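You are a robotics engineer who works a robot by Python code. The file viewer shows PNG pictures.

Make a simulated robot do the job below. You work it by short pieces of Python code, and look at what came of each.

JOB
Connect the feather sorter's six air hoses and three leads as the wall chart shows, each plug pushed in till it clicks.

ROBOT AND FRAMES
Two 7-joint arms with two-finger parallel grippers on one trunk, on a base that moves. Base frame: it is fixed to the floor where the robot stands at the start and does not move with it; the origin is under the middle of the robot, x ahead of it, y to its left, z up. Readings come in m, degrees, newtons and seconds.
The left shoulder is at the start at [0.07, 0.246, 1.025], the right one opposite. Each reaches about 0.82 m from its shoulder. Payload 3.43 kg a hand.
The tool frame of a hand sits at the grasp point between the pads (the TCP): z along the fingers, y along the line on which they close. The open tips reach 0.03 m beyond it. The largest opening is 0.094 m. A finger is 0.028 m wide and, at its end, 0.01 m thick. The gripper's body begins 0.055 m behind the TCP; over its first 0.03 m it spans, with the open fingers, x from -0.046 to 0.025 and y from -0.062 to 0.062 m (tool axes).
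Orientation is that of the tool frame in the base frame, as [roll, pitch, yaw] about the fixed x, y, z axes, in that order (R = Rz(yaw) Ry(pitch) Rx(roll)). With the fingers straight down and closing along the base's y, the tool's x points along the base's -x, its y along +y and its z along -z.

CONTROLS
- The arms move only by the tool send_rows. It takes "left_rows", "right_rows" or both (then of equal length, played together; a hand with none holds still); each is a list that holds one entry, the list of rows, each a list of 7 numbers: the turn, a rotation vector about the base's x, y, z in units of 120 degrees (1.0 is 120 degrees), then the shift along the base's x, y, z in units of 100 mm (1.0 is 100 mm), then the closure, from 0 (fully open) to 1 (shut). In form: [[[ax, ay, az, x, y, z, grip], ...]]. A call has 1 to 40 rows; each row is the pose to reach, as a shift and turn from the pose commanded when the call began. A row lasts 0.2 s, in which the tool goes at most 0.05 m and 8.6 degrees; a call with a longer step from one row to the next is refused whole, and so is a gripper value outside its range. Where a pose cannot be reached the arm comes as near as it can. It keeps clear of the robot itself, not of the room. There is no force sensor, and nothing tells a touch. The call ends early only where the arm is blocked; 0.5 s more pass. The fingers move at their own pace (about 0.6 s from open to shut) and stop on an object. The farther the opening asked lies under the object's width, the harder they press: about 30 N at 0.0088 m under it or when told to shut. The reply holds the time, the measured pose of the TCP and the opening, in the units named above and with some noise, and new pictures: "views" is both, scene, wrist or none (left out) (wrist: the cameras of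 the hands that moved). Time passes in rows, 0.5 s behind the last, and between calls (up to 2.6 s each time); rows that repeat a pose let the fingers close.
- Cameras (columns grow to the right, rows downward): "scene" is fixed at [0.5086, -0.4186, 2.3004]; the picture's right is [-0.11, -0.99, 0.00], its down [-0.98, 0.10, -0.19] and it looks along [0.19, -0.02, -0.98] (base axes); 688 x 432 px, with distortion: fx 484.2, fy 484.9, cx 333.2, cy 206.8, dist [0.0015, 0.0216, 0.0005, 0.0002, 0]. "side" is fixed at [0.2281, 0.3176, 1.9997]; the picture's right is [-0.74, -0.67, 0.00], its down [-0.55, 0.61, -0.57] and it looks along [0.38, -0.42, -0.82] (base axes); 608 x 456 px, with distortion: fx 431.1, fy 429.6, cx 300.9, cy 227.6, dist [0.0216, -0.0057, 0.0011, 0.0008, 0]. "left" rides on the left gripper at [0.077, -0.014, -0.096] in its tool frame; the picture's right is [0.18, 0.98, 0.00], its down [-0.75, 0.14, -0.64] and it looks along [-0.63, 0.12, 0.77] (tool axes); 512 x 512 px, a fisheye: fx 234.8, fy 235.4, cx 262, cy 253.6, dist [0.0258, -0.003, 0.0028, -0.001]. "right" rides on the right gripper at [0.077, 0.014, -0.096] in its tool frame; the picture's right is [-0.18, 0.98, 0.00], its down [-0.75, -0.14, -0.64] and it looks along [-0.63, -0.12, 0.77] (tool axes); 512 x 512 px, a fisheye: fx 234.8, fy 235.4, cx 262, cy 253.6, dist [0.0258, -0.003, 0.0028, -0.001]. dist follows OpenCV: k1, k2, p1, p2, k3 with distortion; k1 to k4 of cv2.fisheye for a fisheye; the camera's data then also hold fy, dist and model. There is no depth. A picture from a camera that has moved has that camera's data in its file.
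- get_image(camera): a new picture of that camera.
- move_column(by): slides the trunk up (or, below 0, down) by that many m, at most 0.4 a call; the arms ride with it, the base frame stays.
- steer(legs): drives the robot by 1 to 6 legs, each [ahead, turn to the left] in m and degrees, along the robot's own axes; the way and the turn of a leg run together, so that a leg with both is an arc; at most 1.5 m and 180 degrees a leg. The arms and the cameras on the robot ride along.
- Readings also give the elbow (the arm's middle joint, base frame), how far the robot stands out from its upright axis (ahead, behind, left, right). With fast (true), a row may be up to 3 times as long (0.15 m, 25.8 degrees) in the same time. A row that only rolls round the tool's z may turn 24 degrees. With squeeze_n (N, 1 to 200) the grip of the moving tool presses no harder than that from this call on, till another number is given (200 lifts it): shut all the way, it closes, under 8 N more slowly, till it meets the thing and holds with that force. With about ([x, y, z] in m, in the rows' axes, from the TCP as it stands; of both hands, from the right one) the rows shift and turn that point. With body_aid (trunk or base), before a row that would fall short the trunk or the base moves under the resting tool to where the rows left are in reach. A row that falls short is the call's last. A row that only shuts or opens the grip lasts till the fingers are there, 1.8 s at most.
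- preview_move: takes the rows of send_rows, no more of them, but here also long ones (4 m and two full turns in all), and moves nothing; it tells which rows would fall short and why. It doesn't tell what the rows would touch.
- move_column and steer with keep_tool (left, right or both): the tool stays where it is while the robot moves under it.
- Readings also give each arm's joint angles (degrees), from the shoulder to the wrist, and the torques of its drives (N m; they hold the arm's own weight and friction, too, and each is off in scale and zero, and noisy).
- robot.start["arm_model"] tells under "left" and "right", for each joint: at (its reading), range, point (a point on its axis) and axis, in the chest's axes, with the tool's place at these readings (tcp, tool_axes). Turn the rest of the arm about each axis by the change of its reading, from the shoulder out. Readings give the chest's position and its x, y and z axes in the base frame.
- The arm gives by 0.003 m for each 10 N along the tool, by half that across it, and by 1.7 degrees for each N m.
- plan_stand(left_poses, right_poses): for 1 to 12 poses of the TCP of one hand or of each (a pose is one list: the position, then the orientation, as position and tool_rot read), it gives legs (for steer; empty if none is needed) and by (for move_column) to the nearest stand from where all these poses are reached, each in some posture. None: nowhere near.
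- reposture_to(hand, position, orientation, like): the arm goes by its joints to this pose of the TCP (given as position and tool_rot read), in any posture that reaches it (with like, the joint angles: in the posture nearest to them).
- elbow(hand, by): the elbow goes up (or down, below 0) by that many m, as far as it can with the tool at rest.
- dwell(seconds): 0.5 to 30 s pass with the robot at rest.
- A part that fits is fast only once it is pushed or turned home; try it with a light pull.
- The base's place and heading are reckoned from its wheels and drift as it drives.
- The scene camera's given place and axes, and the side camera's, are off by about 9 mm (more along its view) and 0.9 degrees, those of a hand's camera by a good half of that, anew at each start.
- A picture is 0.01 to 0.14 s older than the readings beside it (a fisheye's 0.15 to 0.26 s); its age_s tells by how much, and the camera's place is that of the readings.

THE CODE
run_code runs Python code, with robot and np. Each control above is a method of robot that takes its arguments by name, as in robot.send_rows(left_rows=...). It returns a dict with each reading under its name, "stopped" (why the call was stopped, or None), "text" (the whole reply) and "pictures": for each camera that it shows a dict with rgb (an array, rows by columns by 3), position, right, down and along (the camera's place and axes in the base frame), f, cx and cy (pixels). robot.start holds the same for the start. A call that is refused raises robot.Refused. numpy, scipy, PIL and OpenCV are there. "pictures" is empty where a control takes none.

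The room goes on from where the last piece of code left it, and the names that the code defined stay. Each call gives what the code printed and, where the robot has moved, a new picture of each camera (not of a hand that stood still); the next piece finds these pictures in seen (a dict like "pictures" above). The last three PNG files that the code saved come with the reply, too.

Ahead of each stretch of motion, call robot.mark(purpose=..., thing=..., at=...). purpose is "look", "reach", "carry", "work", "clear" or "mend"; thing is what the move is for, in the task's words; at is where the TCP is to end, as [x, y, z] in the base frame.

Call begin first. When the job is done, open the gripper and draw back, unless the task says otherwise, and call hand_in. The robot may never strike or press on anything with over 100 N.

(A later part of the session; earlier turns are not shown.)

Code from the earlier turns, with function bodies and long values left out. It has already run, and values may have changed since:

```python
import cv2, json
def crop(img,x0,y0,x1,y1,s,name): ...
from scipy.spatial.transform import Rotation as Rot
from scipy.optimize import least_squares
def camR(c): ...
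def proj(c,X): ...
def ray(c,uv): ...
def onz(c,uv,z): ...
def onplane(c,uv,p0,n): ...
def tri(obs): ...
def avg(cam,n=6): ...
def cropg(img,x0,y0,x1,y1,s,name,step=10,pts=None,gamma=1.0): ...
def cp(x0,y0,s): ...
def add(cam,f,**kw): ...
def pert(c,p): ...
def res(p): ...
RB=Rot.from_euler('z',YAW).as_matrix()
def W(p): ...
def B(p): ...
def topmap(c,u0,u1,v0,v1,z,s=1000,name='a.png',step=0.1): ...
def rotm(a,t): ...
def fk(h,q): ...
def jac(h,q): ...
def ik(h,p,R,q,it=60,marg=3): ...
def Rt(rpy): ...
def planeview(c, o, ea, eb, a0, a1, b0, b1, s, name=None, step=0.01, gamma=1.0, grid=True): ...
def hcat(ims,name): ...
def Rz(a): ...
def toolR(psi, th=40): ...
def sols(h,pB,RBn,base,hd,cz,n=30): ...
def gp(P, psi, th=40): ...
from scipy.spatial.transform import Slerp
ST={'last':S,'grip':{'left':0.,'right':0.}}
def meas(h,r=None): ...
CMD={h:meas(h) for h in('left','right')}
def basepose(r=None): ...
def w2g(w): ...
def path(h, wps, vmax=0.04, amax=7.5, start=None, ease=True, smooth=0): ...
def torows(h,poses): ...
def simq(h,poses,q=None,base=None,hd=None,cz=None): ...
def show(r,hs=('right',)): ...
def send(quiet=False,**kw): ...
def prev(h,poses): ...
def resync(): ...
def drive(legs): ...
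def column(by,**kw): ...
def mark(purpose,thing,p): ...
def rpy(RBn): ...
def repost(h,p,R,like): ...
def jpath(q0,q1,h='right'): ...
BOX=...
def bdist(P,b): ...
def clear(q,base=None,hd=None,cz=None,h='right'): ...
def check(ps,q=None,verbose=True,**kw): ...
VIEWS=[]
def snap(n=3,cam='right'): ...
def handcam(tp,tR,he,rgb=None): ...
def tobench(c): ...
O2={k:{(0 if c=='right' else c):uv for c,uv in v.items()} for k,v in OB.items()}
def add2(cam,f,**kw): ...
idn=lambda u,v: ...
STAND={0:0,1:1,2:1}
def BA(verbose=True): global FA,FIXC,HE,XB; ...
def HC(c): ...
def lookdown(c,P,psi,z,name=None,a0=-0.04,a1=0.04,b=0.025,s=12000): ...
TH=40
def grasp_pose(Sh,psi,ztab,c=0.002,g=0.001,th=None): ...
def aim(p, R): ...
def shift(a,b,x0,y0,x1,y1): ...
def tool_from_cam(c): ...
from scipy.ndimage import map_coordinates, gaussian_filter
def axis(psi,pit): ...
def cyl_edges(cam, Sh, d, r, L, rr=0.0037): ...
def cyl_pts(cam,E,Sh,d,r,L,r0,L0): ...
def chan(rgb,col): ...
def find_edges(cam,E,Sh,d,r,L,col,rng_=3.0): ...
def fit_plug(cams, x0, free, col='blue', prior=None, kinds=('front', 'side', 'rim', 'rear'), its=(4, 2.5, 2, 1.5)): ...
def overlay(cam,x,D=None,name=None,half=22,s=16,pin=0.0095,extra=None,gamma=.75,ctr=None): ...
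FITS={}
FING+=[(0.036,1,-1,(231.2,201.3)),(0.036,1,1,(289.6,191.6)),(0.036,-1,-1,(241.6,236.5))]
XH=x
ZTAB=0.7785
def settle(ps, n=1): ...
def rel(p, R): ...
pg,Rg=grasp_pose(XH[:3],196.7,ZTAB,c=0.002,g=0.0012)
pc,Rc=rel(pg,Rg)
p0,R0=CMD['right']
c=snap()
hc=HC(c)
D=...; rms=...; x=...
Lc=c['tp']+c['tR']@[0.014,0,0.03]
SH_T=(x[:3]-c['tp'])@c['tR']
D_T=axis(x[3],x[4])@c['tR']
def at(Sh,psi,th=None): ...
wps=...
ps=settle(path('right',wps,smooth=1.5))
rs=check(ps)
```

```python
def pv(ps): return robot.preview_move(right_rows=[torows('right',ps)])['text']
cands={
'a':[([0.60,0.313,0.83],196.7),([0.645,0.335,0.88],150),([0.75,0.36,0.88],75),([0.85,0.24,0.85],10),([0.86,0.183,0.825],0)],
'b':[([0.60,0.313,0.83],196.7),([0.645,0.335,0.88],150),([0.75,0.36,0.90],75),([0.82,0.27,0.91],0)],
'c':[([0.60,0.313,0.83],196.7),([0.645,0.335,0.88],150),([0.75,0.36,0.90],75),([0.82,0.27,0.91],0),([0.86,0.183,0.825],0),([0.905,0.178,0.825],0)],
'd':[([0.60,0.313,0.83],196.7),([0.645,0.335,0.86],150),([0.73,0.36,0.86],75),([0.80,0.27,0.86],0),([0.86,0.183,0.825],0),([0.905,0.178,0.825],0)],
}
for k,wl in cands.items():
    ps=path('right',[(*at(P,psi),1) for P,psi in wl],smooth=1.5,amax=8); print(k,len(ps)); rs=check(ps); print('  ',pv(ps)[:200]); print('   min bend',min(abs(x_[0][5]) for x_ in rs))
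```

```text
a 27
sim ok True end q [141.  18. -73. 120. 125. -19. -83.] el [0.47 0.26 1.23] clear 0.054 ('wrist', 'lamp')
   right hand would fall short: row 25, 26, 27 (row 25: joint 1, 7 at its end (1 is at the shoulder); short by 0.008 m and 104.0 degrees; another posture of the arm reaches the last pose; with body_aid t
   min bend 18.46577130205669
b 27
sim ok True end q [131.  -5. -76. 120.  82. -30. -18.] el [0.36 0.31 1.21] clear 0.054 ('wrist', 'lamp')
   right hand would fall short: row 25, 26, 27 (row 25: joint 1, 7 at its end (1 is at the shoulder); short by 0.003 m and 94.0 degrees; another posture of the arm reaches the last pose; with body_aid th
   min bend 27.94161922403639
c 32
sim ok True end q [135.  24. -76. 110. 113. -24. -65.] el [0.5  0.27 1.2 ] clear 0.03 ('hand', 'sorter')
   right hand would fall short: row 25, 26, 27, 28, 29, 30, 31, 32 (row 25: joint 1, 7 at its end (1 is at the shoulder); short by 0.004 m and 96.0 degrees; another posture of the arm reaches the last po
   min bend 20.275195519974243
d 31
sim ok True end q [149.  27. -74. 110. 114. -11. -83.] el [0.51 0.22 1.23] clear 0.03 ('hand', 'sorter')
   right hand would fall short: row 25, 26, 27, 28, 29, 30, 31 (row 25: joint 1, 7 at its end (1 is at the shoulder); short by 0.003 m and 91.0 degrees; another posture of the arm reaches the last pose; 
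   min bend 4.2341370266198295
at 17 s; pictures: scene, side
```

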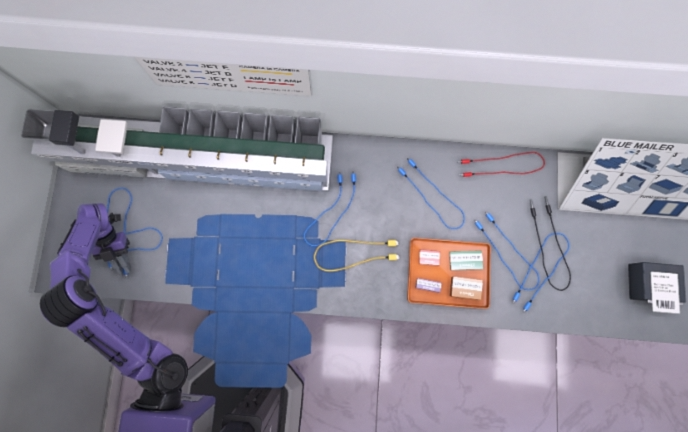

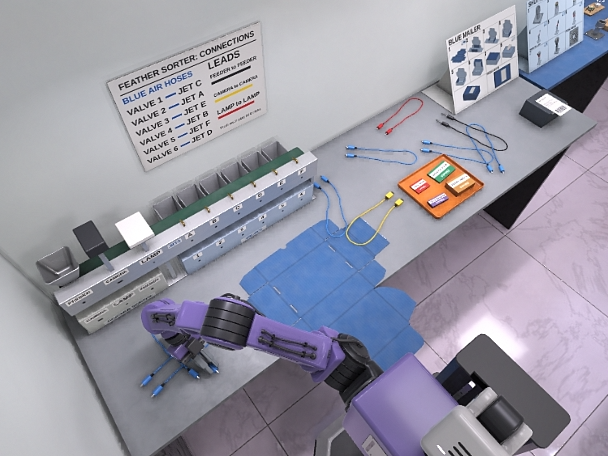

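```python
def torows(h,poses):
    p0,R0=CMD[h]; rows=[]; last=np.zeros(3)
    for p,R,g in poses:
        v=Rot.from_matrix(R@R0.T).as_rotvec(degrees=True); n=np.linalg.norm(v)
        if n>1e-6:
            alt=v*(n-360)/n
            if np.linalg.norm(alt-last)<np.linalg.norm(v-last): v=alt
        last=v; rows.append([float(x) for x in np.r_[RB@v/120,W(p-p0)*10,g]])
    return rows
for k,wl in cands.items():
    ps=path('right',[(*at(P,psi),1) for P,psi in wl],smooth=1.5,amax=8); print(k,len(ps),pv(ps)[:200])
```

```text
a 27 every row is in reach
b 27 every row is in reach
c 32 every row is in reach
d 31 every row is in reach
at 17 s; pictures: scene, side
```

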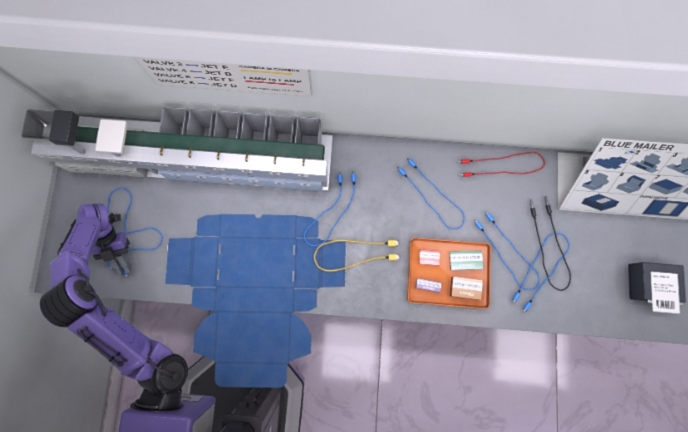

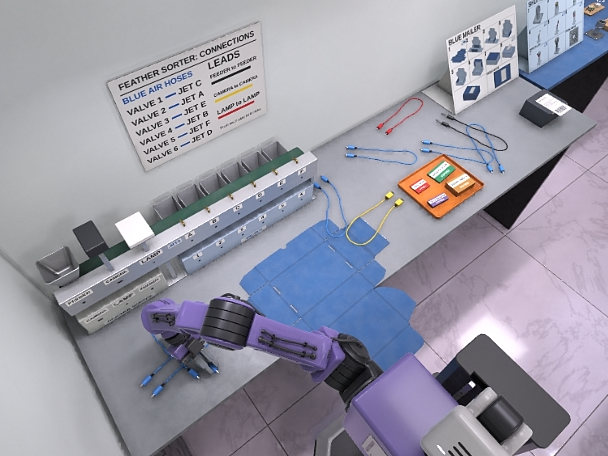

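```python
for k in BOX:
    if k not in('lwall','bwall'): BOX[k][1][2]+=0.01
BOX['lwall'][0][1]=0.60
wl=[([0.60,0.313,0.83],196.7),([0.645,0.33,0.88],150),([0.745,0.335,0.905],75),([0.80,0.23,0.915],0)]
ps=settle(path('right',[(*at(P,psi),1) for P,psi in wl],smooth=1.5,amax=8)); check(ps)
if prev('right',ps):
    mark('carry','blue air hose plug to VALVE 1',at([0.905,0.178,0.824],0)[0])
    r=send(right=ps); c=snap()
    cropg(c['rgb'],0,60,512,310,3.5,'a.png',20)
```

```text
sim ok True end q [136.  -7. -78. 128.  86. -29. -30.] el [0.35 0.29 1.23] clear 0.054 ('wrist', 'lamp')
preview 29 every row is in reach
t 22.7 stopped None base [0.1081 0.0211] 89.39 cz 1.0242 out [0.417, 0.272, 0.315, 0.688]
right p [0.7681 0.2293 0.9415] err [ 0.2 -0.8 -0.8] [ 0.31 -0.2  -0.05] w 0.0125 q [132.8, -8.3, -80.1, 127.7, 88.9, -32.4, -28.4] el [0.35 0.3  1.22] tq [9.05, -4.12, -6.16, -5.27, 0.13, 0.62, 0.02]
at 24 s; pictures: scene, right, side, a.png
```

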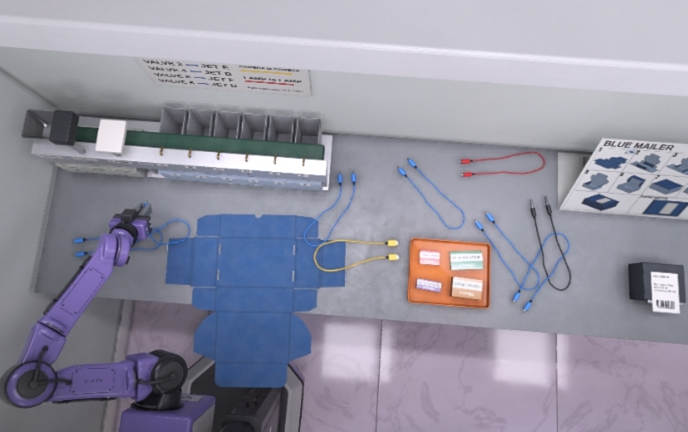

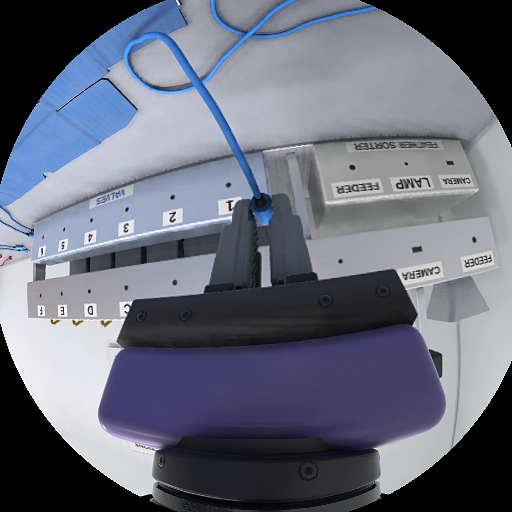

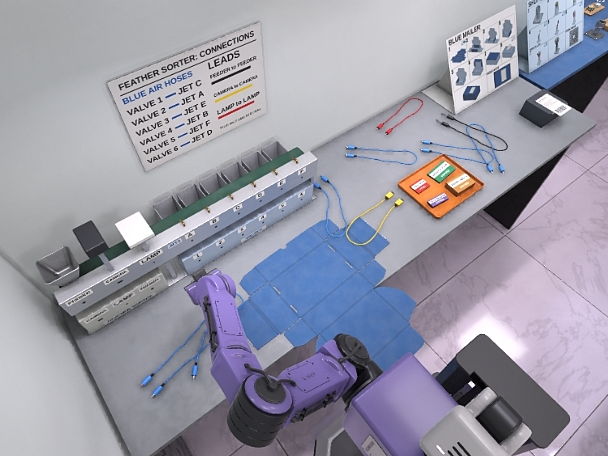

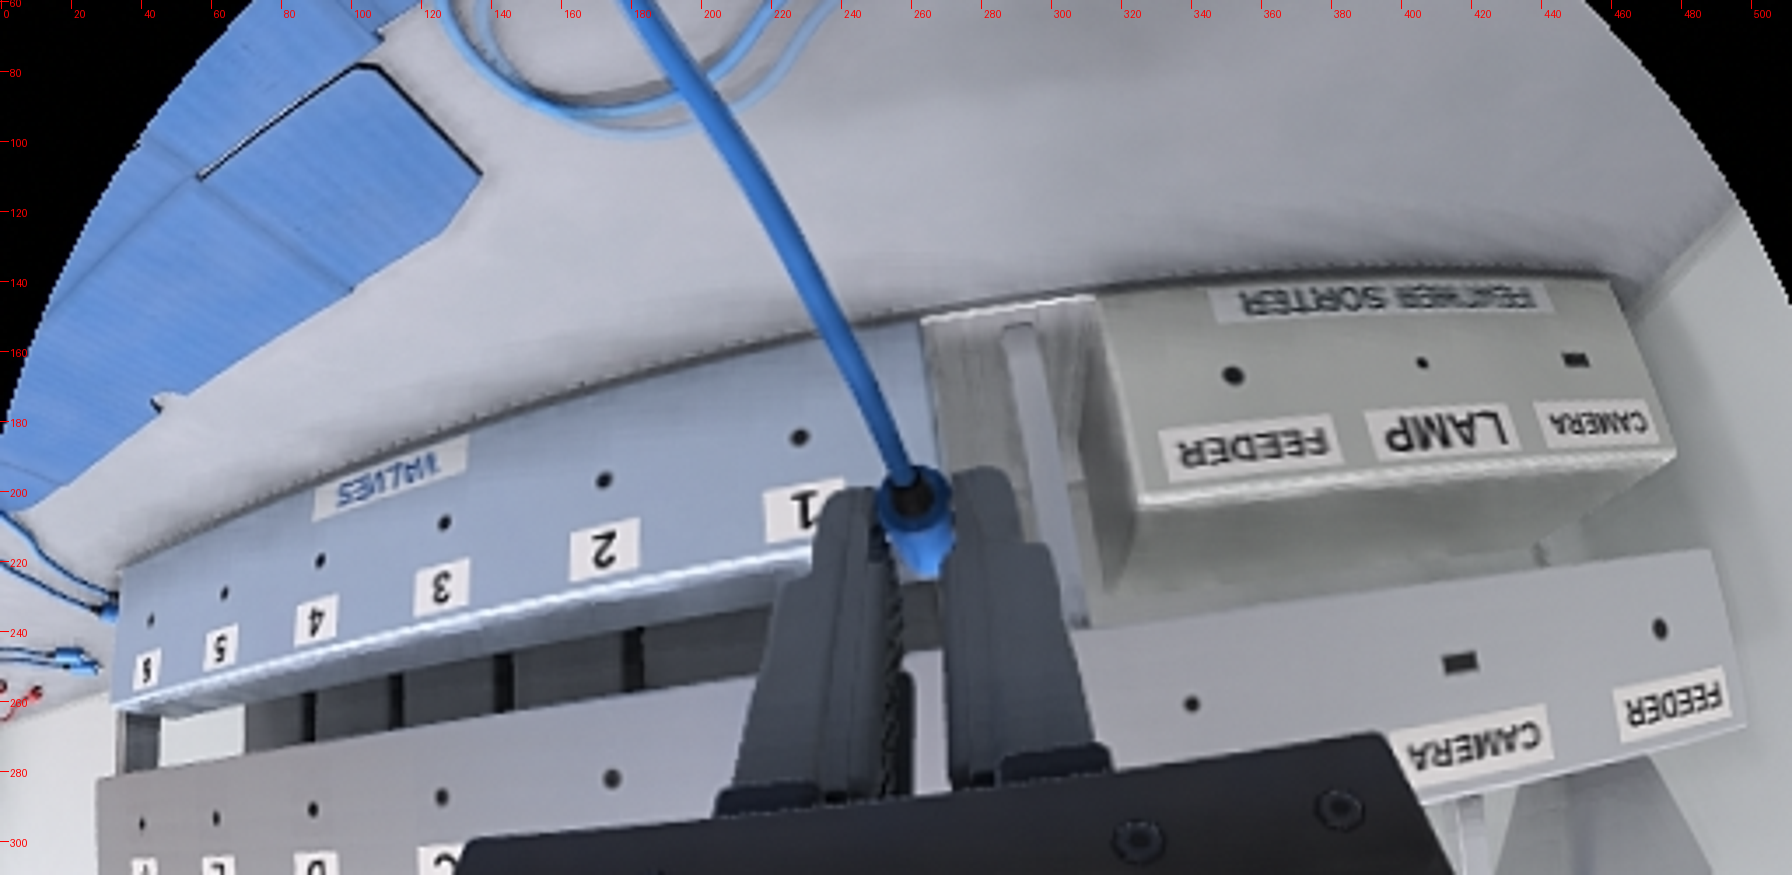

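```python
def blob(rgb,uv,rad=4.5):
    g=(rgb.astype(float).mean(2)); uv=np.array(uv,float)
    for it in range(4):
        x0,y0=int(round(uv[0]))-14,int(round(uv[1]))-14
        if x0<0 or y0<0 or x0+29>g.shape[1] or y0+29>g.shape[0]: return None,0
        sub=g[y0:y0+29,x0:x0+29]; yy,xx=np.mgrid[y0:y0+29,x0:x0+29]; d=np.hypot(xx-uv[0],yy-uv[1])
        bg=np.median(sub[(d>rad)&(d<rad+2)]); mn=sub[d<rad].min(); w=np.clip((bg-sub)/max(bg-mn,1),0,1); w=np.clip((w-.15)/.6,0,1)*(d<=rad)
        if w.sum()<1e-6: return None,0
        uv=np.array([(w*xx).sum(),(w*yy).sum()])/w.sum()
    return uv,(bg-mn,w.sum())
c=snap(3); VIEWS.pop(-2); iv=len(VIEWS)-1; print(iv); STAND[iv]=1
f=cp(0,60,3.5)
g0=dict(V1=(799,437),V2=(604,480),V3=(444,523),V4=(320,560),V5=(224,593),V6=(151,621),B=(612,778),C=(441,797),D=(313,809),E=(216,818),F=(142,823),lFEEDER=(1233,375),lLAMP=(1421,362),lCAMERA=(1575,359),uLAMP=(1192,704),uCAMERA=(1459,662),uFEEDER=(1660,628))
for k,v in g0.items():
    uv,q=blob(c['rgb'],f(*v),7 if 'CAM' in k else 4.5); O2[k][iv]=tuple(uv); print(k,uv.round(2),np.round(q,1))
BA()
hc=HC(c)
tc=handcam(np.zeros(3),np.eye(3),HE,c['rgb'])
for k in g0: print(k,onplane(hc,O2[k][iv],[0.9045,0,0],np.array([1.,0,0]))[0].round(4))
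```

```text
7
V1 [227.99 184.59] [136.   18.7]
V2 [172.13 196.83] [149.3  14.6]
V3 [126.49 208.94] [148.   10.7]
V4 [ 91.01 219.75] [162.7   7.3]
V5 [ 63.56 229.14] [147.7   5.5]
V6 [ 42.56 236.84] [109.7   5.2]
B [174.37 282.11] [133.   20.2]
C [125.74 287.35] [125.7  13.8]
D [ 88.9  290.87] [147.    8.6]
E [ 61.33 293.36] [130.3   5.8]
F [ 40.05 294.99] [155.    3.2]
lFEEDER [351.87 166.96] [129.3  24.2]
lLAMP [405.86 163.32] [134.3   7.4]
lCAMERA [449.67 162.45] [117.3  25.6]
uLAMP [340.01 260.82] [133.5  14.4]
uCAMERA [416.65 248.99] [129.   50.2]
uFEEDER [473.71 239.29] [135.  19.]
cost 47.4 he mm [ 2.09 -0.77 -9.3 ] deg [ 0.2   0.05 -0.36] sd [0.45 0.35 0.51] [0.1  0.12 0.12] fa [0.0137 0.03   0.0007 0.7863] 0.0006754820383537296 stands [[ 0.0046  0.0013 -0.0068]
 [-0.      0.      0.    ]]
fing res [-0.25 -0.11 -0.02 -0.01  0.04 -0.23 -0.08  0.78  0.7   0.05  0.01  0.48 -0.13 -1.15]
H0a [0.6871 0.4757 0.7863] {'scene': [0.1, -0.1], 'side': [-0.1, -0.1], 'left': [0.0, 0.2], 0: [-0.3, -0.1], 1: [0.1, -0.0], 2: [0.0, 0.2]}
H0b [0.6454 0.4638 0.7862] {'scene': [0.5, -0.1], 'side': [0.1, -0.0], 'left': [0.1, -0.2], 0: [-0.4, -0.0], 1: [0.0, -0.1], 2: [-0.1, 0.1], 4: [-0.1, 0.1]}
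H1a [0.6253 0.3662 0.7866] {'scene': [-0.1, -0.1], 'left': [-0.0, -0.2], 0: [0.1, -0.1], 1: [0.2, 0.1], 2: [-0.0, -0.1], 4: [0.0, -0.1]}
H1b [0.6056 0.3165 0.7863] {'scene': [-0.1, 0.1], 'left': [-0.0, 0.1], 0: [0.1, -0.1], 1: [0.1, 0.8], 2: [-0.1, 0.0], 4: [0.2, -0.0]}
cornL [0.9045 0.5415 0.9881] {'scene': [-0.5, -0.1], 'side': [0.2, -0.1], 1: [0.1, -0.2]}
uFEEDER [0.9036 0.4979 0.9435] {'side': [0.1, 0.1], 0: [-0.2, 0.1], 1: [0.1, 0.1], 7: [-0.0, 0.0]}
uCAMERA [0.9034 0.398  0.9435] {'side': [-0.0, 0.2], 0: [-0.0, -0.0], 1: [-0.1, 0.0], 7: [-0.0, 0.0]}
uLAMP [0.9028 0.2982 0.9435] {'side': [0.0, -0.1], 1: [-0.1, -0.1], 7: [0.1, -0.0]}
lCAMERA [0.9036 0.4977 0.8285] {'side': [0.0, 0.1], 'left': [-0.0, 0.1], 0: [0.2, 0.2], 1: [0.0, -0.1], 7: [-0.1, -0.0]}
lLAMP [0.9032 0.4179 0.8285] {'side': [0.0, 0.1], 'left': [-0.2, 0.1], 1: [-0.1, 0.1], 7: [0.0, -0.1]}
lFEEDER [0.9035 0.3381 0.8284] {'side': [0.1, 0.1], 'left': [-0.0, 0.1], 1: [-0.1, 0.1], 7: [-0.0, -0.0]}
F [ 0.9012 -0.2216  0.9434] {'left': [0.0, -0.1], 'side': [-0.0, -0.0], 7: [0.0, 0.0]}
E [ 0.9017 -0.1418  0.9436] {'left': [0.1, -0.1], 'side': [-0.0, -0.1], 7: [-0.0, 0.0]}
D [ 0.902  -0.062   0.9435] {'left': [-0.0, 0.0], 'side': [0.1, 0.0], 7: [0.0, 0.0]}
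C [0.9022 0.0181 0.9436] {'left': [-0.0, -0.1], 'side': [-0.0, -0.0], 7: [0.0, 0.0]}
V6 [ 0.9011 -0.2213  0.8288] {'left': [0.0, -0.1], 0: [-0.1, -0.0], 'side': [-0.1, 0.0], 7: [0.0, 0.1]}
V5 [ 0.9013 -0.1417  0.8288] {'left': [-0.0, 0.0], 'side': [-0.0, 0.0], 7: [-0.0, -0.0]}
V4 [ 0.902  -0.062   0.8284] {'left': [0.0, -0.0], 'side': [-0.1, -0.0], 7: [-0.0, 0.0]}
V3 [0.902  0.0181 0.8286] {'left': [0.0, -0.0], 'side': [-0.1, -0.0], 7: [-0.0, -0.0]}
B [0.9021 0.0983 0.9435] {'side': [0.0, -0.0], 7: [0.0, 0.0]}
V1 [0.9021 0.1784 0.8288] {'side': [0.1, 0.1], 1: [-0.2, -0.0], 7: [0.0, -0.0]}
V2 [0.9022 0.0983 0.8287] {'side': [0.0, 0.0], 7: [0.0, 0.0]}
flapF [0.7157 0.1982 0.7797] {1: [0.0, -0.2], 'scene': [-0.1, -0.1]}
flapN [0.5743 0.1893 0.7812] {2: [-0.1, -0.0], 'scene': [-0.4, 0.1], 'left': [-0.5, -0.0], 0: [-0.1, -0.0]}
bcorn [0.5204 0.586  0.7784] {2: [0.3, -0.2], 'scene': [0.1, -0.1], 'left': [0.2, 0.1], 0: [0.7, 0.2]}
V1 [0.9045 0.1779 0.8277]
V2 [0.9045 0.0972 0.8274]
V3 [0.9045 0.0163 0.827 ]
V4 [ 0.9045 -0.0647  0.8266]
V5 [ 0.9045 -0.1464  0.8264]
V6 [ 0.9045 -0.2273  0.826 ]
B [0.9045 0.0968 0.9432]
C [0.9045 0.016  0.943 ]
D [ 0.9045 -0.0652  0.9428]
E [ 0.9045 -0.146   0.9426]
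F [ 0.9045 -0.228   0.9421]
lFEEDER [0.9045 0.3386 0.8284]
lLAMP [0.9045 0.4187 0.8287]
lCAMERA [0.9045 0.4985 0.8291]
uLAMP [0.9045 0.2983 0.9437]
uCAMERA [0.9045 0.3986 0.9439]
uFEEDER [0.9045 0.4986 0.9442]
at 24 s; pictures: none, as the robot has not moved
```

```python
SK={}
for i in range(6): SK['V%d'%(i+1)]=(-0.08*i,0); SK['ABCDEF'[i]]=(-0.08*i,0.115)
SK.update(lFEEDER=(.16,0),lLAMP=(.24,0),lCAMERA=(.32,0),uLAMP=(.12,.115),uCAMERA=(.22,.115),uFEEDER=(.32,.115))
PAN=np.array([0.9027,0.1782,0.8286,-0.18])   # V1 centre and yaw, in the frame of the readings
def sock(k,pan=None):
    pan=PAN if pan is None else pan; return pan[:3]+Rz(pan[3])@np.array([0,SK[k][0],SK[k][1]])
PLUGGED=set()
def hand_mask(w):
    m=np.zeros((512,512),np.uint8); tc=handcam(np.zeros(3),np.eye(3),HE)
    for sy in(-1,1):
        P=[[x,sy*(w/2+y),z] for x,y,z in[(.0145,0,.031),(-.0145,0,.031),(.0145,.011,.03),(-.0145,.011,.03),(.016,.019,.0),(-.016,.019,0),(.016,0,-.05),(-.016,0,-.05),(.016,.024,-.05),(-.016,.024,-.05),(.016,0,.01)]]
        cv2.fillConvexPoly(m,cv2.convexHull(proj(tc,P).round().astype(np.int32)),1)
    cv2.fillPoly(m,[np.array([(132,297),(395,267),(418,300),(450,400),(450,511),(95,511),(95,400),(115,335)])],1)
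    return m
def fix_panel(c,pan0=None,skip=(),search=5,sd=(.003,.003,.002,.3),verbose=True,extra=(),force=()):
    # sockets seen in this picture -> panel pose in the frame of this picture's readings
    pan0=(PAN if pan0 is None else pan0).copy(); hc=HC(c); m=cv2.dilate(hand_mask(c['w']),np.ones((7,7),np.uint8)); pan=pan0.copy(); dr=np.zeros(2)
    g=gaussian_filter(c['rgb'].astype(float).mean(2),1.2); g=g-gaussian_filter(g,5)
    def cam(dr): return handcam(c['tp'],Rot.from_rotvec([dr[0],dr[1],0],degrees=True).as_matrix()@c['tR'],HE)
    for it in range(2):
        ob=[]
        for k in SK:
            if k in PLUGGED or k in skip: continue
            X=sock(k,pan); q=proj(cam(dr),X)[0]; dist=np.linalg.norm(X-hc['position'])
            if not(16<q[0]<495 and 16<q[1]<495) or np.hypot(q[0]-262,q[1]-254)>262 or (m[int(q[1]),int(q[0])] and k not in force) or dist>0.55: continue
            s_=search if it==0 else 2; x0,y0=int(round(q[0]))-s_,int(round(q[1]))-s_; sub=g[y0:y0+2*s_+1,x0:x0+2*s_+1]; j=np.unravel_index(sub.argmin(),sub.shape)
            rad={'lCAMERA':.0085,'uCAMERA':.0085,'lLAMP':.0025,'uLAMP':.003}.get(k,.0035)*236/dist+1.3
            uv,ql=blob(c['rgb'],(x0+j[1],y0+j[0]) if 'CAM' not in k else q,min(rad,11.5))
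            if uv is None or ql[0]<45: continue
            px=c['rgb'][int(round(uv[1])),int(round(uv[0]))].astype(int)
            if px.max()-px.min()>45: continue
            if it==1 and np.linalg.norm(uv-q)>1.5: continue
            ob.append((k,np.array([0,*SK[k]]),uv))
        ob+=[(k,np.array(P),np.array(uv)) for k,P,uv in extra]
        if not ob: print('no sockets'); return pan,dr,[]
        def res(p):
            X=p[:3]+np.array([o[1] for o in ob])@Rz(p[3]).T
            return np.r_[((proj(cam(p[4:]),X)-np.array([o[2] for o in ob]))/.15).ravel(),(p[:4]-pan0)/sd,p[4:]/.15]
        s=least_squares(res,np.r_[pan,dr],loss='soft_l1',x_scale=[1e-3]*3+[1]*3); pan=s.x[:4]; dr=s.x[4:]
    if verbose: print('pan',pan.round(4),'dr',dr.round(2),{o[0]:tuple((e*.15).round(1).tolist()) for o,e in zip(ob,res(s.x)[:2*len(ob)].reshape(-1,2))})
    c['pan']=pan; c['tRc']=Rot.from_rotvec([dr[0],dr[1],0],degrees=True).as_matrix()@c['tR']; c['ob']=ob
    return pan,dr,ob
pan,dr,ob=fix_panel(c)
RL=toolR(0)
def inhand(c,x0,col='blue',kinds=('front','rim','rear'),sax=.0006):
    tc=handcam(np.zeros(3),RL,HE,c['rgb'])
    x,rms,D=fit_plug([tc],x0,[0,1,2,3,4],col,kinds=kinds,prior=lambda y:[y[3]/.4,(y[0]-x0[0])/sax],its=(2.5,2,1.5))
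    print('in hand',(x[:3]*1e3).round(2),'yaw',x[3].round(2),'pitch',x[4].round(2),'rms',round(rms,2)); return x,tc,D
d=RL@D_T; x0=np.r_[RL@SH_T,0,np.degrees(np.arcsin(d[2])),0.0067,0.0263]; print(x0)
xa,tc,D=inhand(VIEWS[6],x0); a=overlay(tc,xa,D[0],half=22,s=16)
XI,tc,D=inhand(c,x0); b=overlay(tc,XI,D[0],half=22,s=16); hcat([a,b],'a.png')
```

```text
pan [ 0.9027  0.178   0.8285 -0.228 ] dr [-0.12  0.06] {'V1': (-0.0, -0.0), 'V2': (-0.0, -0.0), 'B': (0.0, 0.0), 'V3': (0.0, 0.0), 'C': (0.0, -0.0), 'V4': (-0.0, 0.1), 'D': (0.0, 0.0), 'V5': (0.1, -0.1), 'E': (-0.1, -0.0), 'F': (0.0, 0.1), 'lFEEDER': (0.0, -0.1), 'lLAMP': (0.0, 0.0), 'lCAMERA': (0.0, -0.0), 'uLAMP': (-0.0, -0.0), 'uCAMERA': (-0.0, 0.0), 'uFEEDER': (-0.0, 0.0)}
[ 0.0321 -0.0001 -0.0273  0.     -1.614   0.0067  0.0263]
in hand [ 31.41   0.03 -26.97] yaw -0.19 pitch -1.64 rms 0.16
in hand [ 32.13   0.08 -27.26] yaw 0.43 pitch -0.27 rms 0.14
at 24 s; pictures: a.png
```

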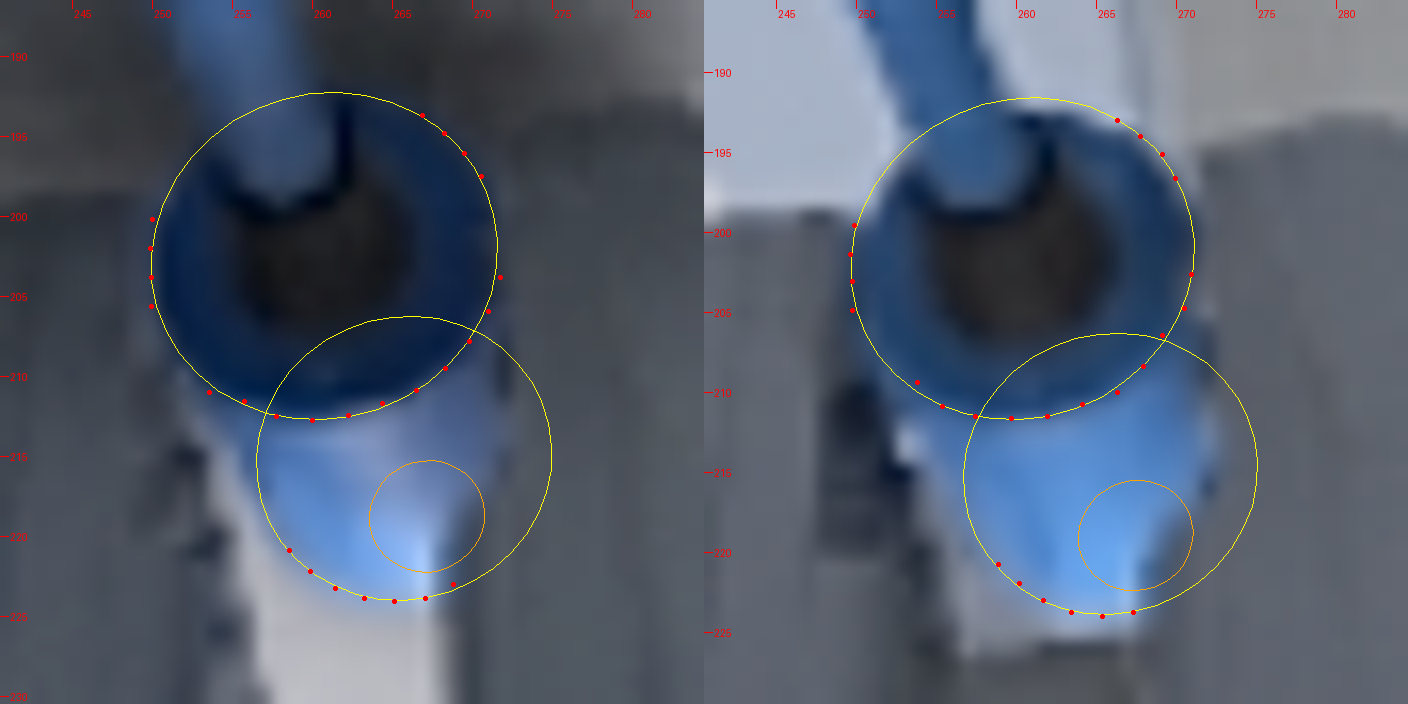

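```python
PAN=pan.copy()
def socket_pose(k,pan,xi,gap,off=(0,0)):
    # tool pose that puts the plug's shoulder 'gap' in front of socket k, plug along the panel's normal
    Rp=Rz(pan[3]); R=Rp@Rot.from_euler('y',np.clip(xi[4],-4,4),degrees=True).as_matrix()@Rz(-np.clip(xi[3],-2,2))@RL
    sh=RL.T@xi[:3]; return sock(k,pan)+Rp@np.array([-gap,off[0],off[1]])-R@sh,R
def plug_state(c,k,xi,pin=0.0095):
    R=c['tRc']; sh=c['tp']+R@RL.T@xi[:3]; d=R@RL.T@axis(xi[3],xi[4]); Rp=Rz(c['pan'][3])
    e=(sh-sock(k,c['pan']))@Rp; t=(sh+pin*d-sock(k,c['pan']))@Rp; d=d@Rp
    print(k,'shoulder',(e*1e3).round(2),'tip',(t*1e3).round(2),'yaw/pitch',np.degrees(d[1:]).round(2)); return e,t,d
def force(r,r0):
    q=np.radians(r['right_joint angles']); J=jac('right',q)[3]; dt=np.array(r['right_joint torques'])-np.array(r0['right_joint torques'])
    F=np.linalg.lstsq(J[:3].T,dt,rcond=None)[0]; return Rz(basepose(r)[1])@F
XI[3]=0.1; XI[4]=-0.8
pt,Rt_=socket_pose('V1',PAN,XI,0.0155); pc,Rc=rel(pt,Rt_)
ps=settle(path('right',[(pc+[-0.035,0.005,0.012],Rc,1,0.035),(pc,Rc,1,0.018)],smooth=1)); check(ps)
mark('carry','blue air hose plug to VALVE 1',pt)
r=send(right=ps); c=snap()
pan,dr,ob=fix_panel(c); xi,tc,D=inhand(c,x0); plug_state(c,'V1',xi)
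cropg(c['rgb'],60,120,480,310,4,'a.png',20)
overlay(tc,xi,D[0],'b.png',half=30,s=14,extra=proj(handcam(c['tp'],c['tRc'],HE),sock('V1',pan)))
```

```text
sim ok True end q [131.  19. -76. 115. 117. -27. -64.] el [0.48 0.29 1.19] clear 0.049 ('hand', 'sorter')
t 25.4 stopped None base [0.1081 0.0211] 89.39 cz 1.026 out [0.417, 0.272, 0.315, 0.774]
right p [0.8543 0.1792 0.855 ] err [-0.2  0.2 -1.1] [-0.08  0.1   0.05] w 0.0125 q [128.8, 18.3, -76.4, 114.7, 117.6, -29.0, -62.0] el [0.48 0.3  1.19] tq [7.75, -5.92, -6.4, -4.47, 0.39, 0.33, -0.09]
pan [ 0.9042  0.1783  0.8279 -0.4269] dr [0.02 0.03] {'V2': (0.0, 0.0), 'V3': (-0.0, -0.0), 'V4': (0.1, -0.1), 'D': (-0.0, -0.0), 'V5': (-0.1, 0.1), 'E': (0.1, -0.0), 'lFEEDER': (0.0, 0.0)}
in hand [ 32.29  -0.02 -27.36] yaw 0.21 pitch -0.61 rms 0.13
V1 shoulder [-17.45   0.44  -0.01] tip [-7.95  0.51 -0.04] yaw/pitch [ 0.4  -0.14]
at 25 s; pictures: scene, right, side, a.png, b.png
```

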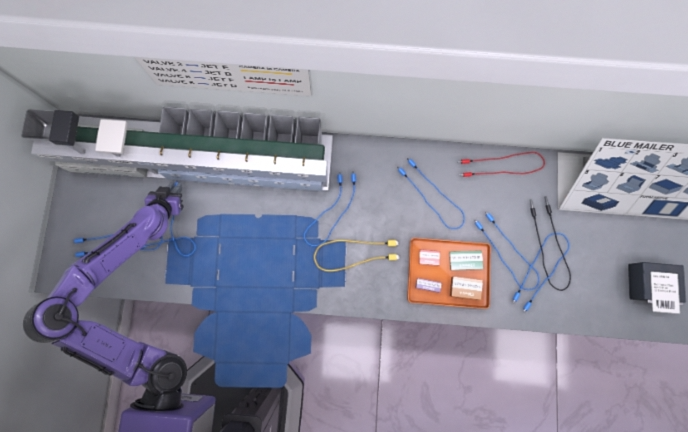

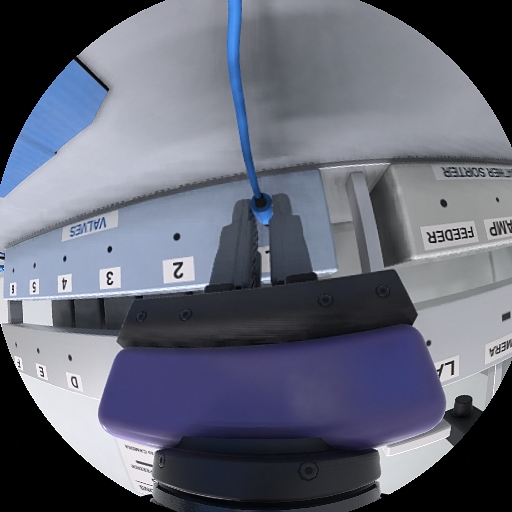

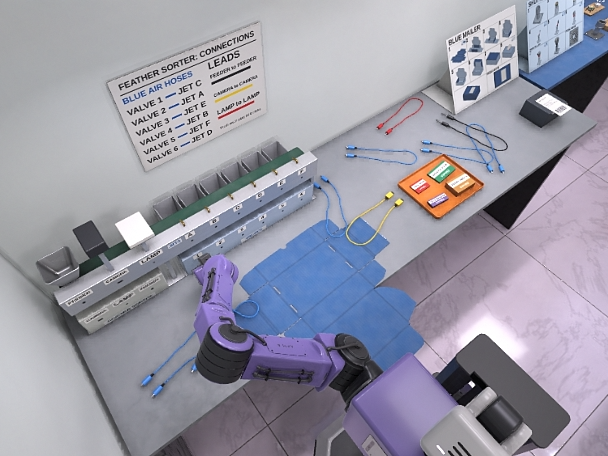

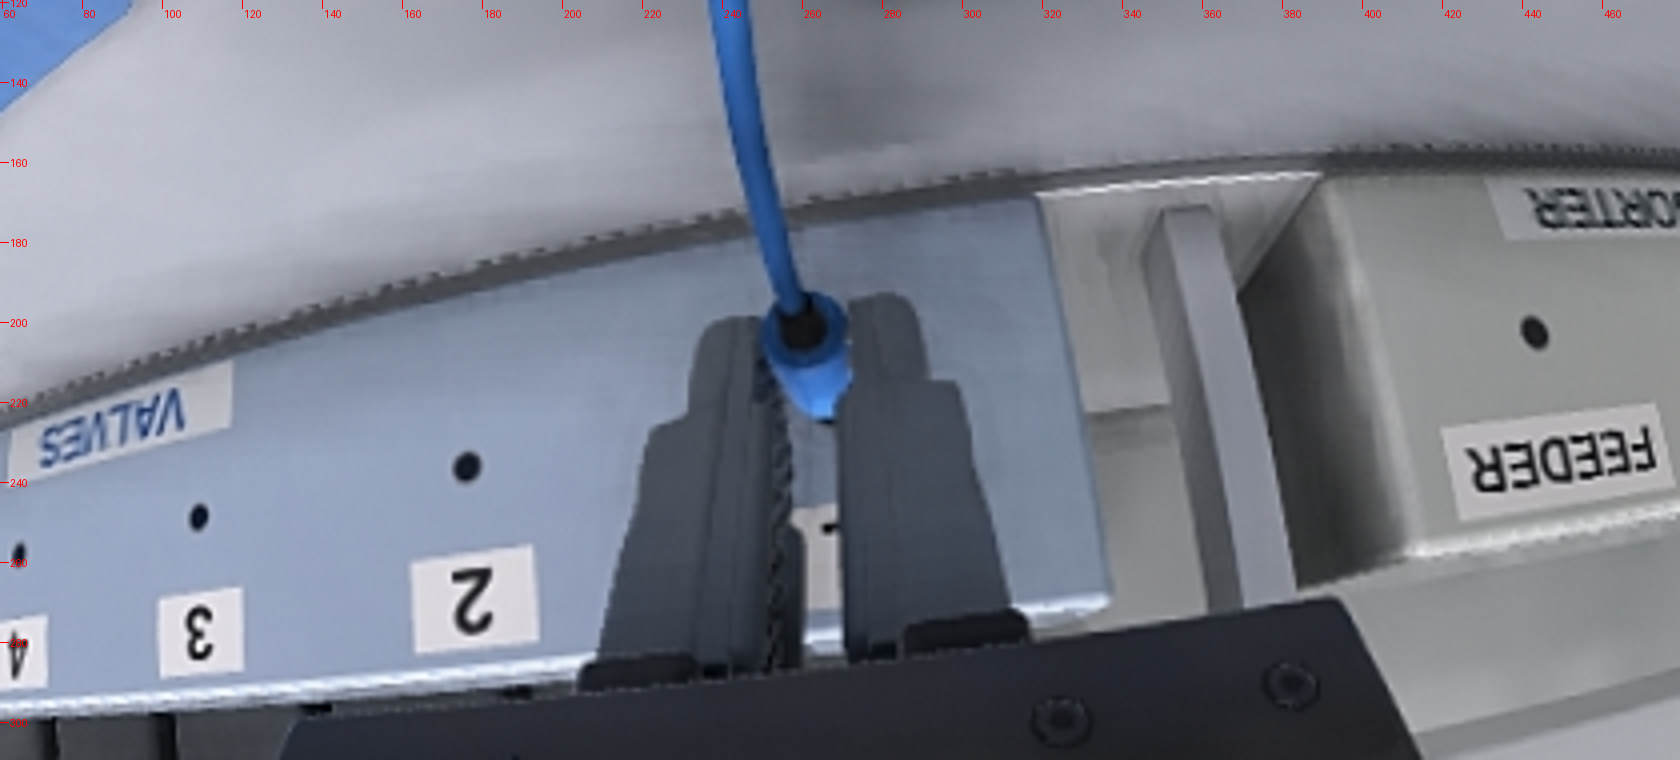

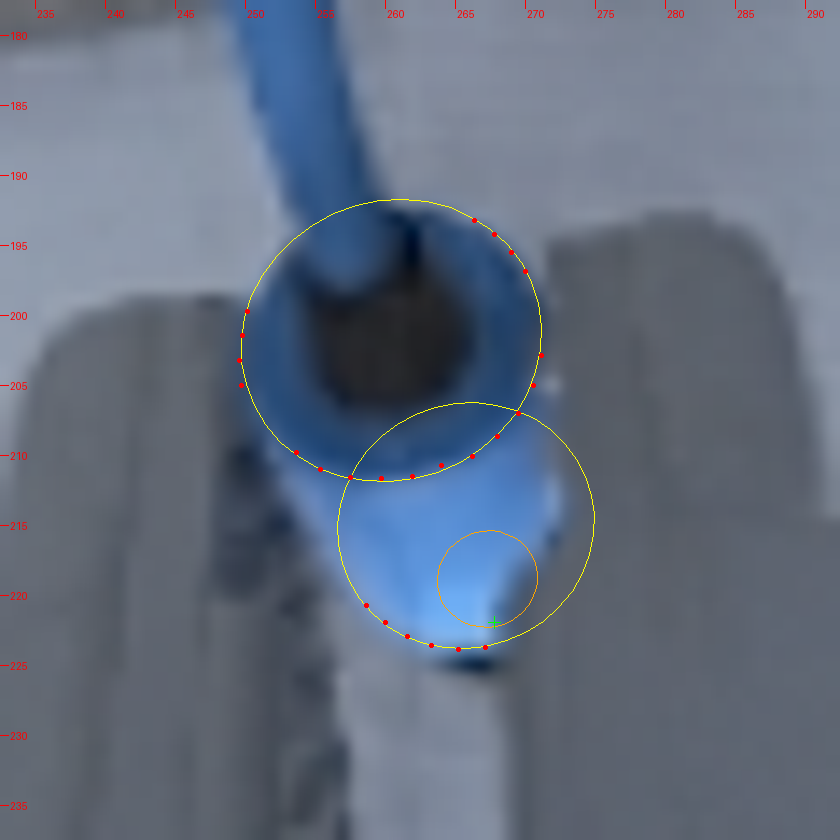

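```python
def push_rows(e,t,pan,over=0.0015,pin=0.0095,v=0.004):
    Rp=Rz(pan[3]); p0,R0=CMD['right']; lat=Rp@np.array([0,-t[1],-t[2]]); n=Rp[:,0]
    a=p0+lat+n*max(-t[0]-0.003,0); b=p0+lat+n*(-e[0]+over)
    return path('right',[(a,R0,1,0.005),(b,R0,1,v)],ease=False)+[(b,R0,1)]*2
e,t,d=plug_state(c,'V1',xi); r0=ST['last']; c0_=c
ps=push_rows(e,t,pan)
mark('work','push the hose plug into VALVE 1',ps[-1][0])
r=send(right=ps); c=snap(); print('F',force(r,r0).round(1))
pan,dr,ob=fix_panel(c,pan); xi2,tc,D=inhand(c,xi,sax=.002); plug_state(c,'V1',xi2); plug_state(c,'V1',xi)
overlay(tc,xi2,D[0],'b.png',half=30,s=14,extra=proj(handcam(c['tp'],c['tRc'],HE),sock('V1',pan)))
sd_=avg('side',3); sc_=avg('scene',3)
q=proj(FIXC['side'],sock('V1'))[0].astype(int); q2=proj(FIXC['scene'],sock('V1'))[0].astype(int)
hcat([cropg(sd_['rgb'],q[0]-25,q[1]-20,q[0]+35,q[1]+40,12,None),cropg(sc_['rgb'],q2[0]-30,q2[1]-20,q2[0]+30,q2[1]+40,12,None)],'a.png')
```

```text
V1 shoulder [-17.45   0.44  -0.01] tip [-7.95  0.51 -0.04] yaw/pitch [ 0.4  -0.14]
t 26.9 stopped None base [0.1081 0.0211] 89.39 cz 1.0258 out [0.417, 0.272, 0.317, 0.79]
right p [0.8704 0.1787 0.8554] err [-3.   0.3 -0.7] [0.08 0.6  0.28] w 0.0124 q [129.5, 21.4, -76.8, 110.7, 112.8, -28.7, -58.6] el [0.49 0.29 1.19] tq [7.23, -6.43, -9.34, -7.27, 0.85, 1.39, 0.01]
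F [ 9.5 -1.7  2. ]
pan [ 0.9048  0.1788  0.8282 -0.3972] dr [-0.05  0.09] {'V2': (0.0, -0.0), 'V3': (-0.0, -0.0), 'V4': (-0.0, 0.0), 'D': (-0.1, -0.0), 'V5': (0.0, -0.0), 'E': (0.1, 0.1), 'lFEEDER': (0.1, -0.0), 'uLAMP': (-0.1, -0.0)}
in hand [ 32.02  -0.12 -27.1 ] yaw -0.13 pitch -0.12 rms 0.14
V1 shoulder [-2.4  -0.34  0.  ] tip [ 7.1  -0.3  -0.03] yaw/pitch [ 0.27 -0.22]
V1 shoulder [-2.13 -0.24 -0.26] tip [ 7.37 -0.14 -0.37] yaw/pitch [ 0.6  -0.71]
at 27 s; pictures: scene, right, side, b.png, a.png
```

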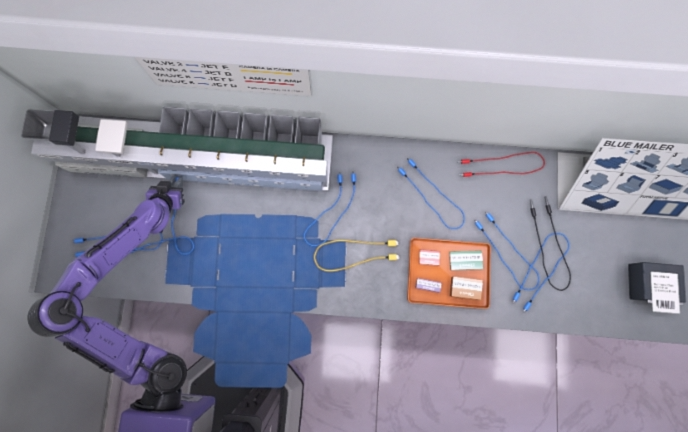

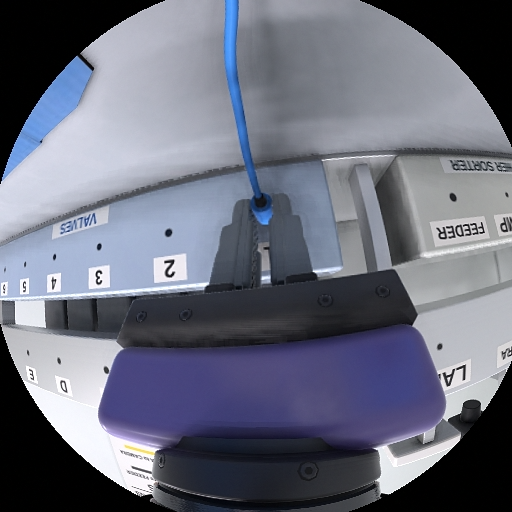

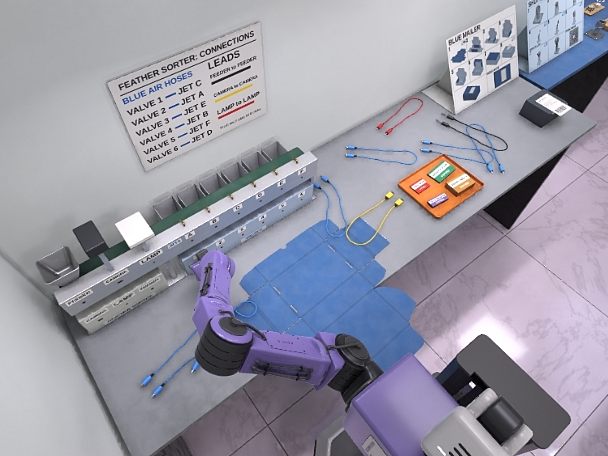

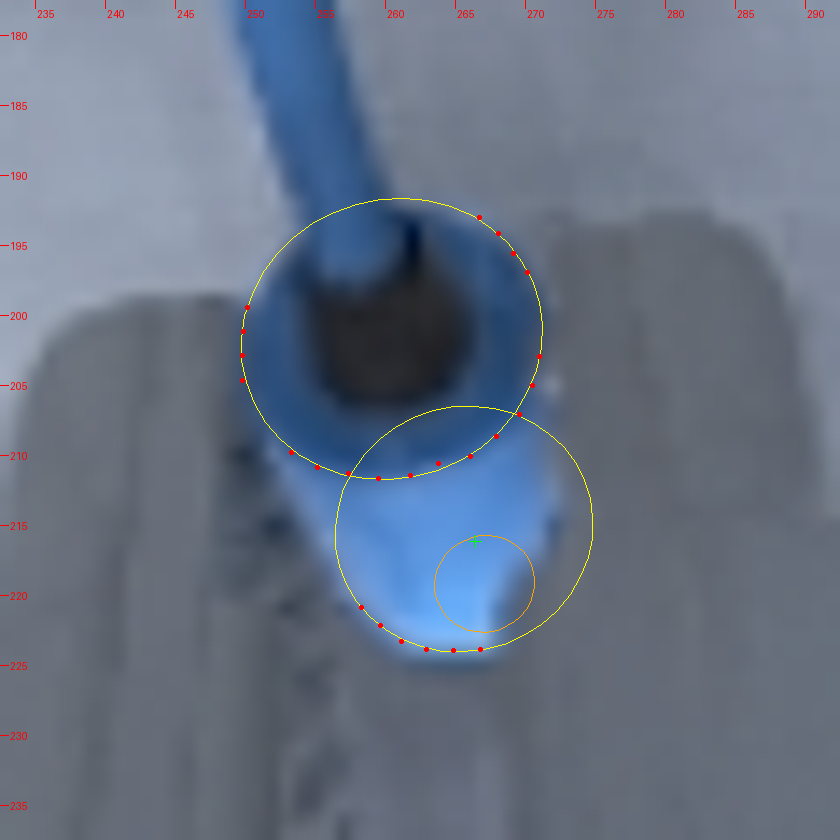

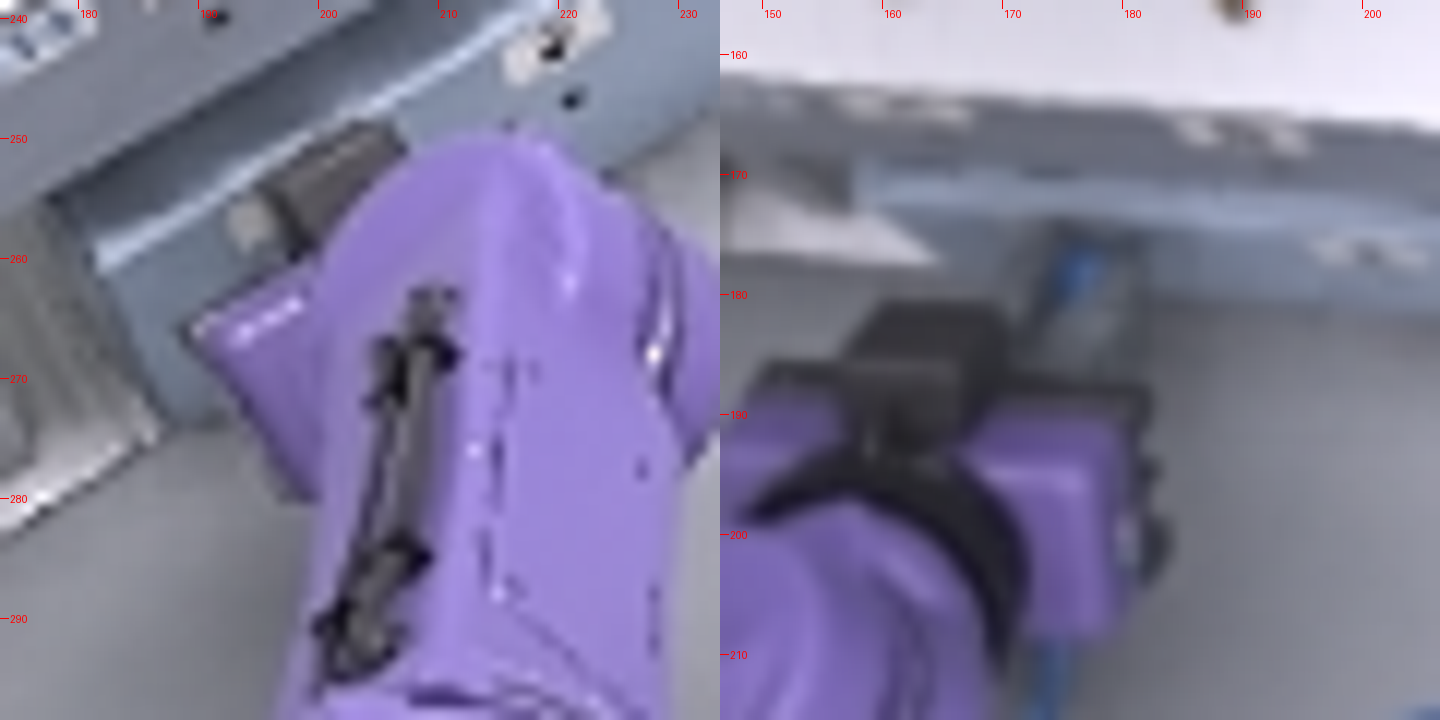

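```python
def nudge(dn,v=0.002,hold=2,g=1):
    p0,R0=CMD['right']; b=p0+Rz(pan[3])[:,0]*dn
    return path('right',[(b,R0,g,v)],ease=False)+[(b,R0,g)]*hold
ps=nudge(0.003)
mark('work','press the hose plug home in VALVE 1',ps[-1][0])
r=send(right=ps); c=snap(); print('F',force(r,r0).round(1))
pan,dr,ob=fix_panel(c,pan); xi2,tc,D=inhand(c,xi,sax=.002); plug_state(c,'V1',xi2); plug_state(c,'V1',xi)
overlay(tc,xi2,D[0],'b.png',half=30,s=14,extra=proj(handcam(c['tp'],c['tRc'],HE),sock('V1',pan)))
```

```text
t 27.8 stopped None base [0.1081 0.0211] 89.39 cz 1.0249 out [0.417, 0.272, 0.317, 0.792]
right p [0.8711 0.1781 0.8563] err [-5.3 -0.2  0.2] [-0.    0.8   0.31] w 0.0124 q [129.5, 21.8, -76.8, 110.1, 111.9, -28.6, -57.9] el [0.49 0.29 1.18] tq [8.25, -7.47, -10.48, -7.92, 1.04, 1.75, 0.0]
F [ 8.7 -1.7  5.9]
pan [ 0.9022  0.1782  0.8292 -0.3522] dr [ 0.04 -0.07] {'V2': (0.0, 0.0), 'V3': (0.1, -0.0), 'V4': (-0.1, 0.1), 'D': (-0.1, -0.0), 'V5': (0.1, -0.1), 'E': (0.0, 0.0), 'lFEEDER': (0.0, -0.0), 'uLAMP': (-0.0, 0.0)}
in hand [ 31.8   -0.16 -27.1 ] yaw -0.25 pitch -0.26 rms 0.2
V1 shoulder [ 0.67 -0.31 -0.04] tip [10.17 -0.29 -0.1 ] yaw/pitch [ 0.14 -0.39]
V1 shoulder [ 1.16 -0.16 -0.3 ] tip [10.65 -0.07 -0.42] yaw/pitch [ 0.59 -0.75]
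at 28 s; pictures: scene, side, b.png
```

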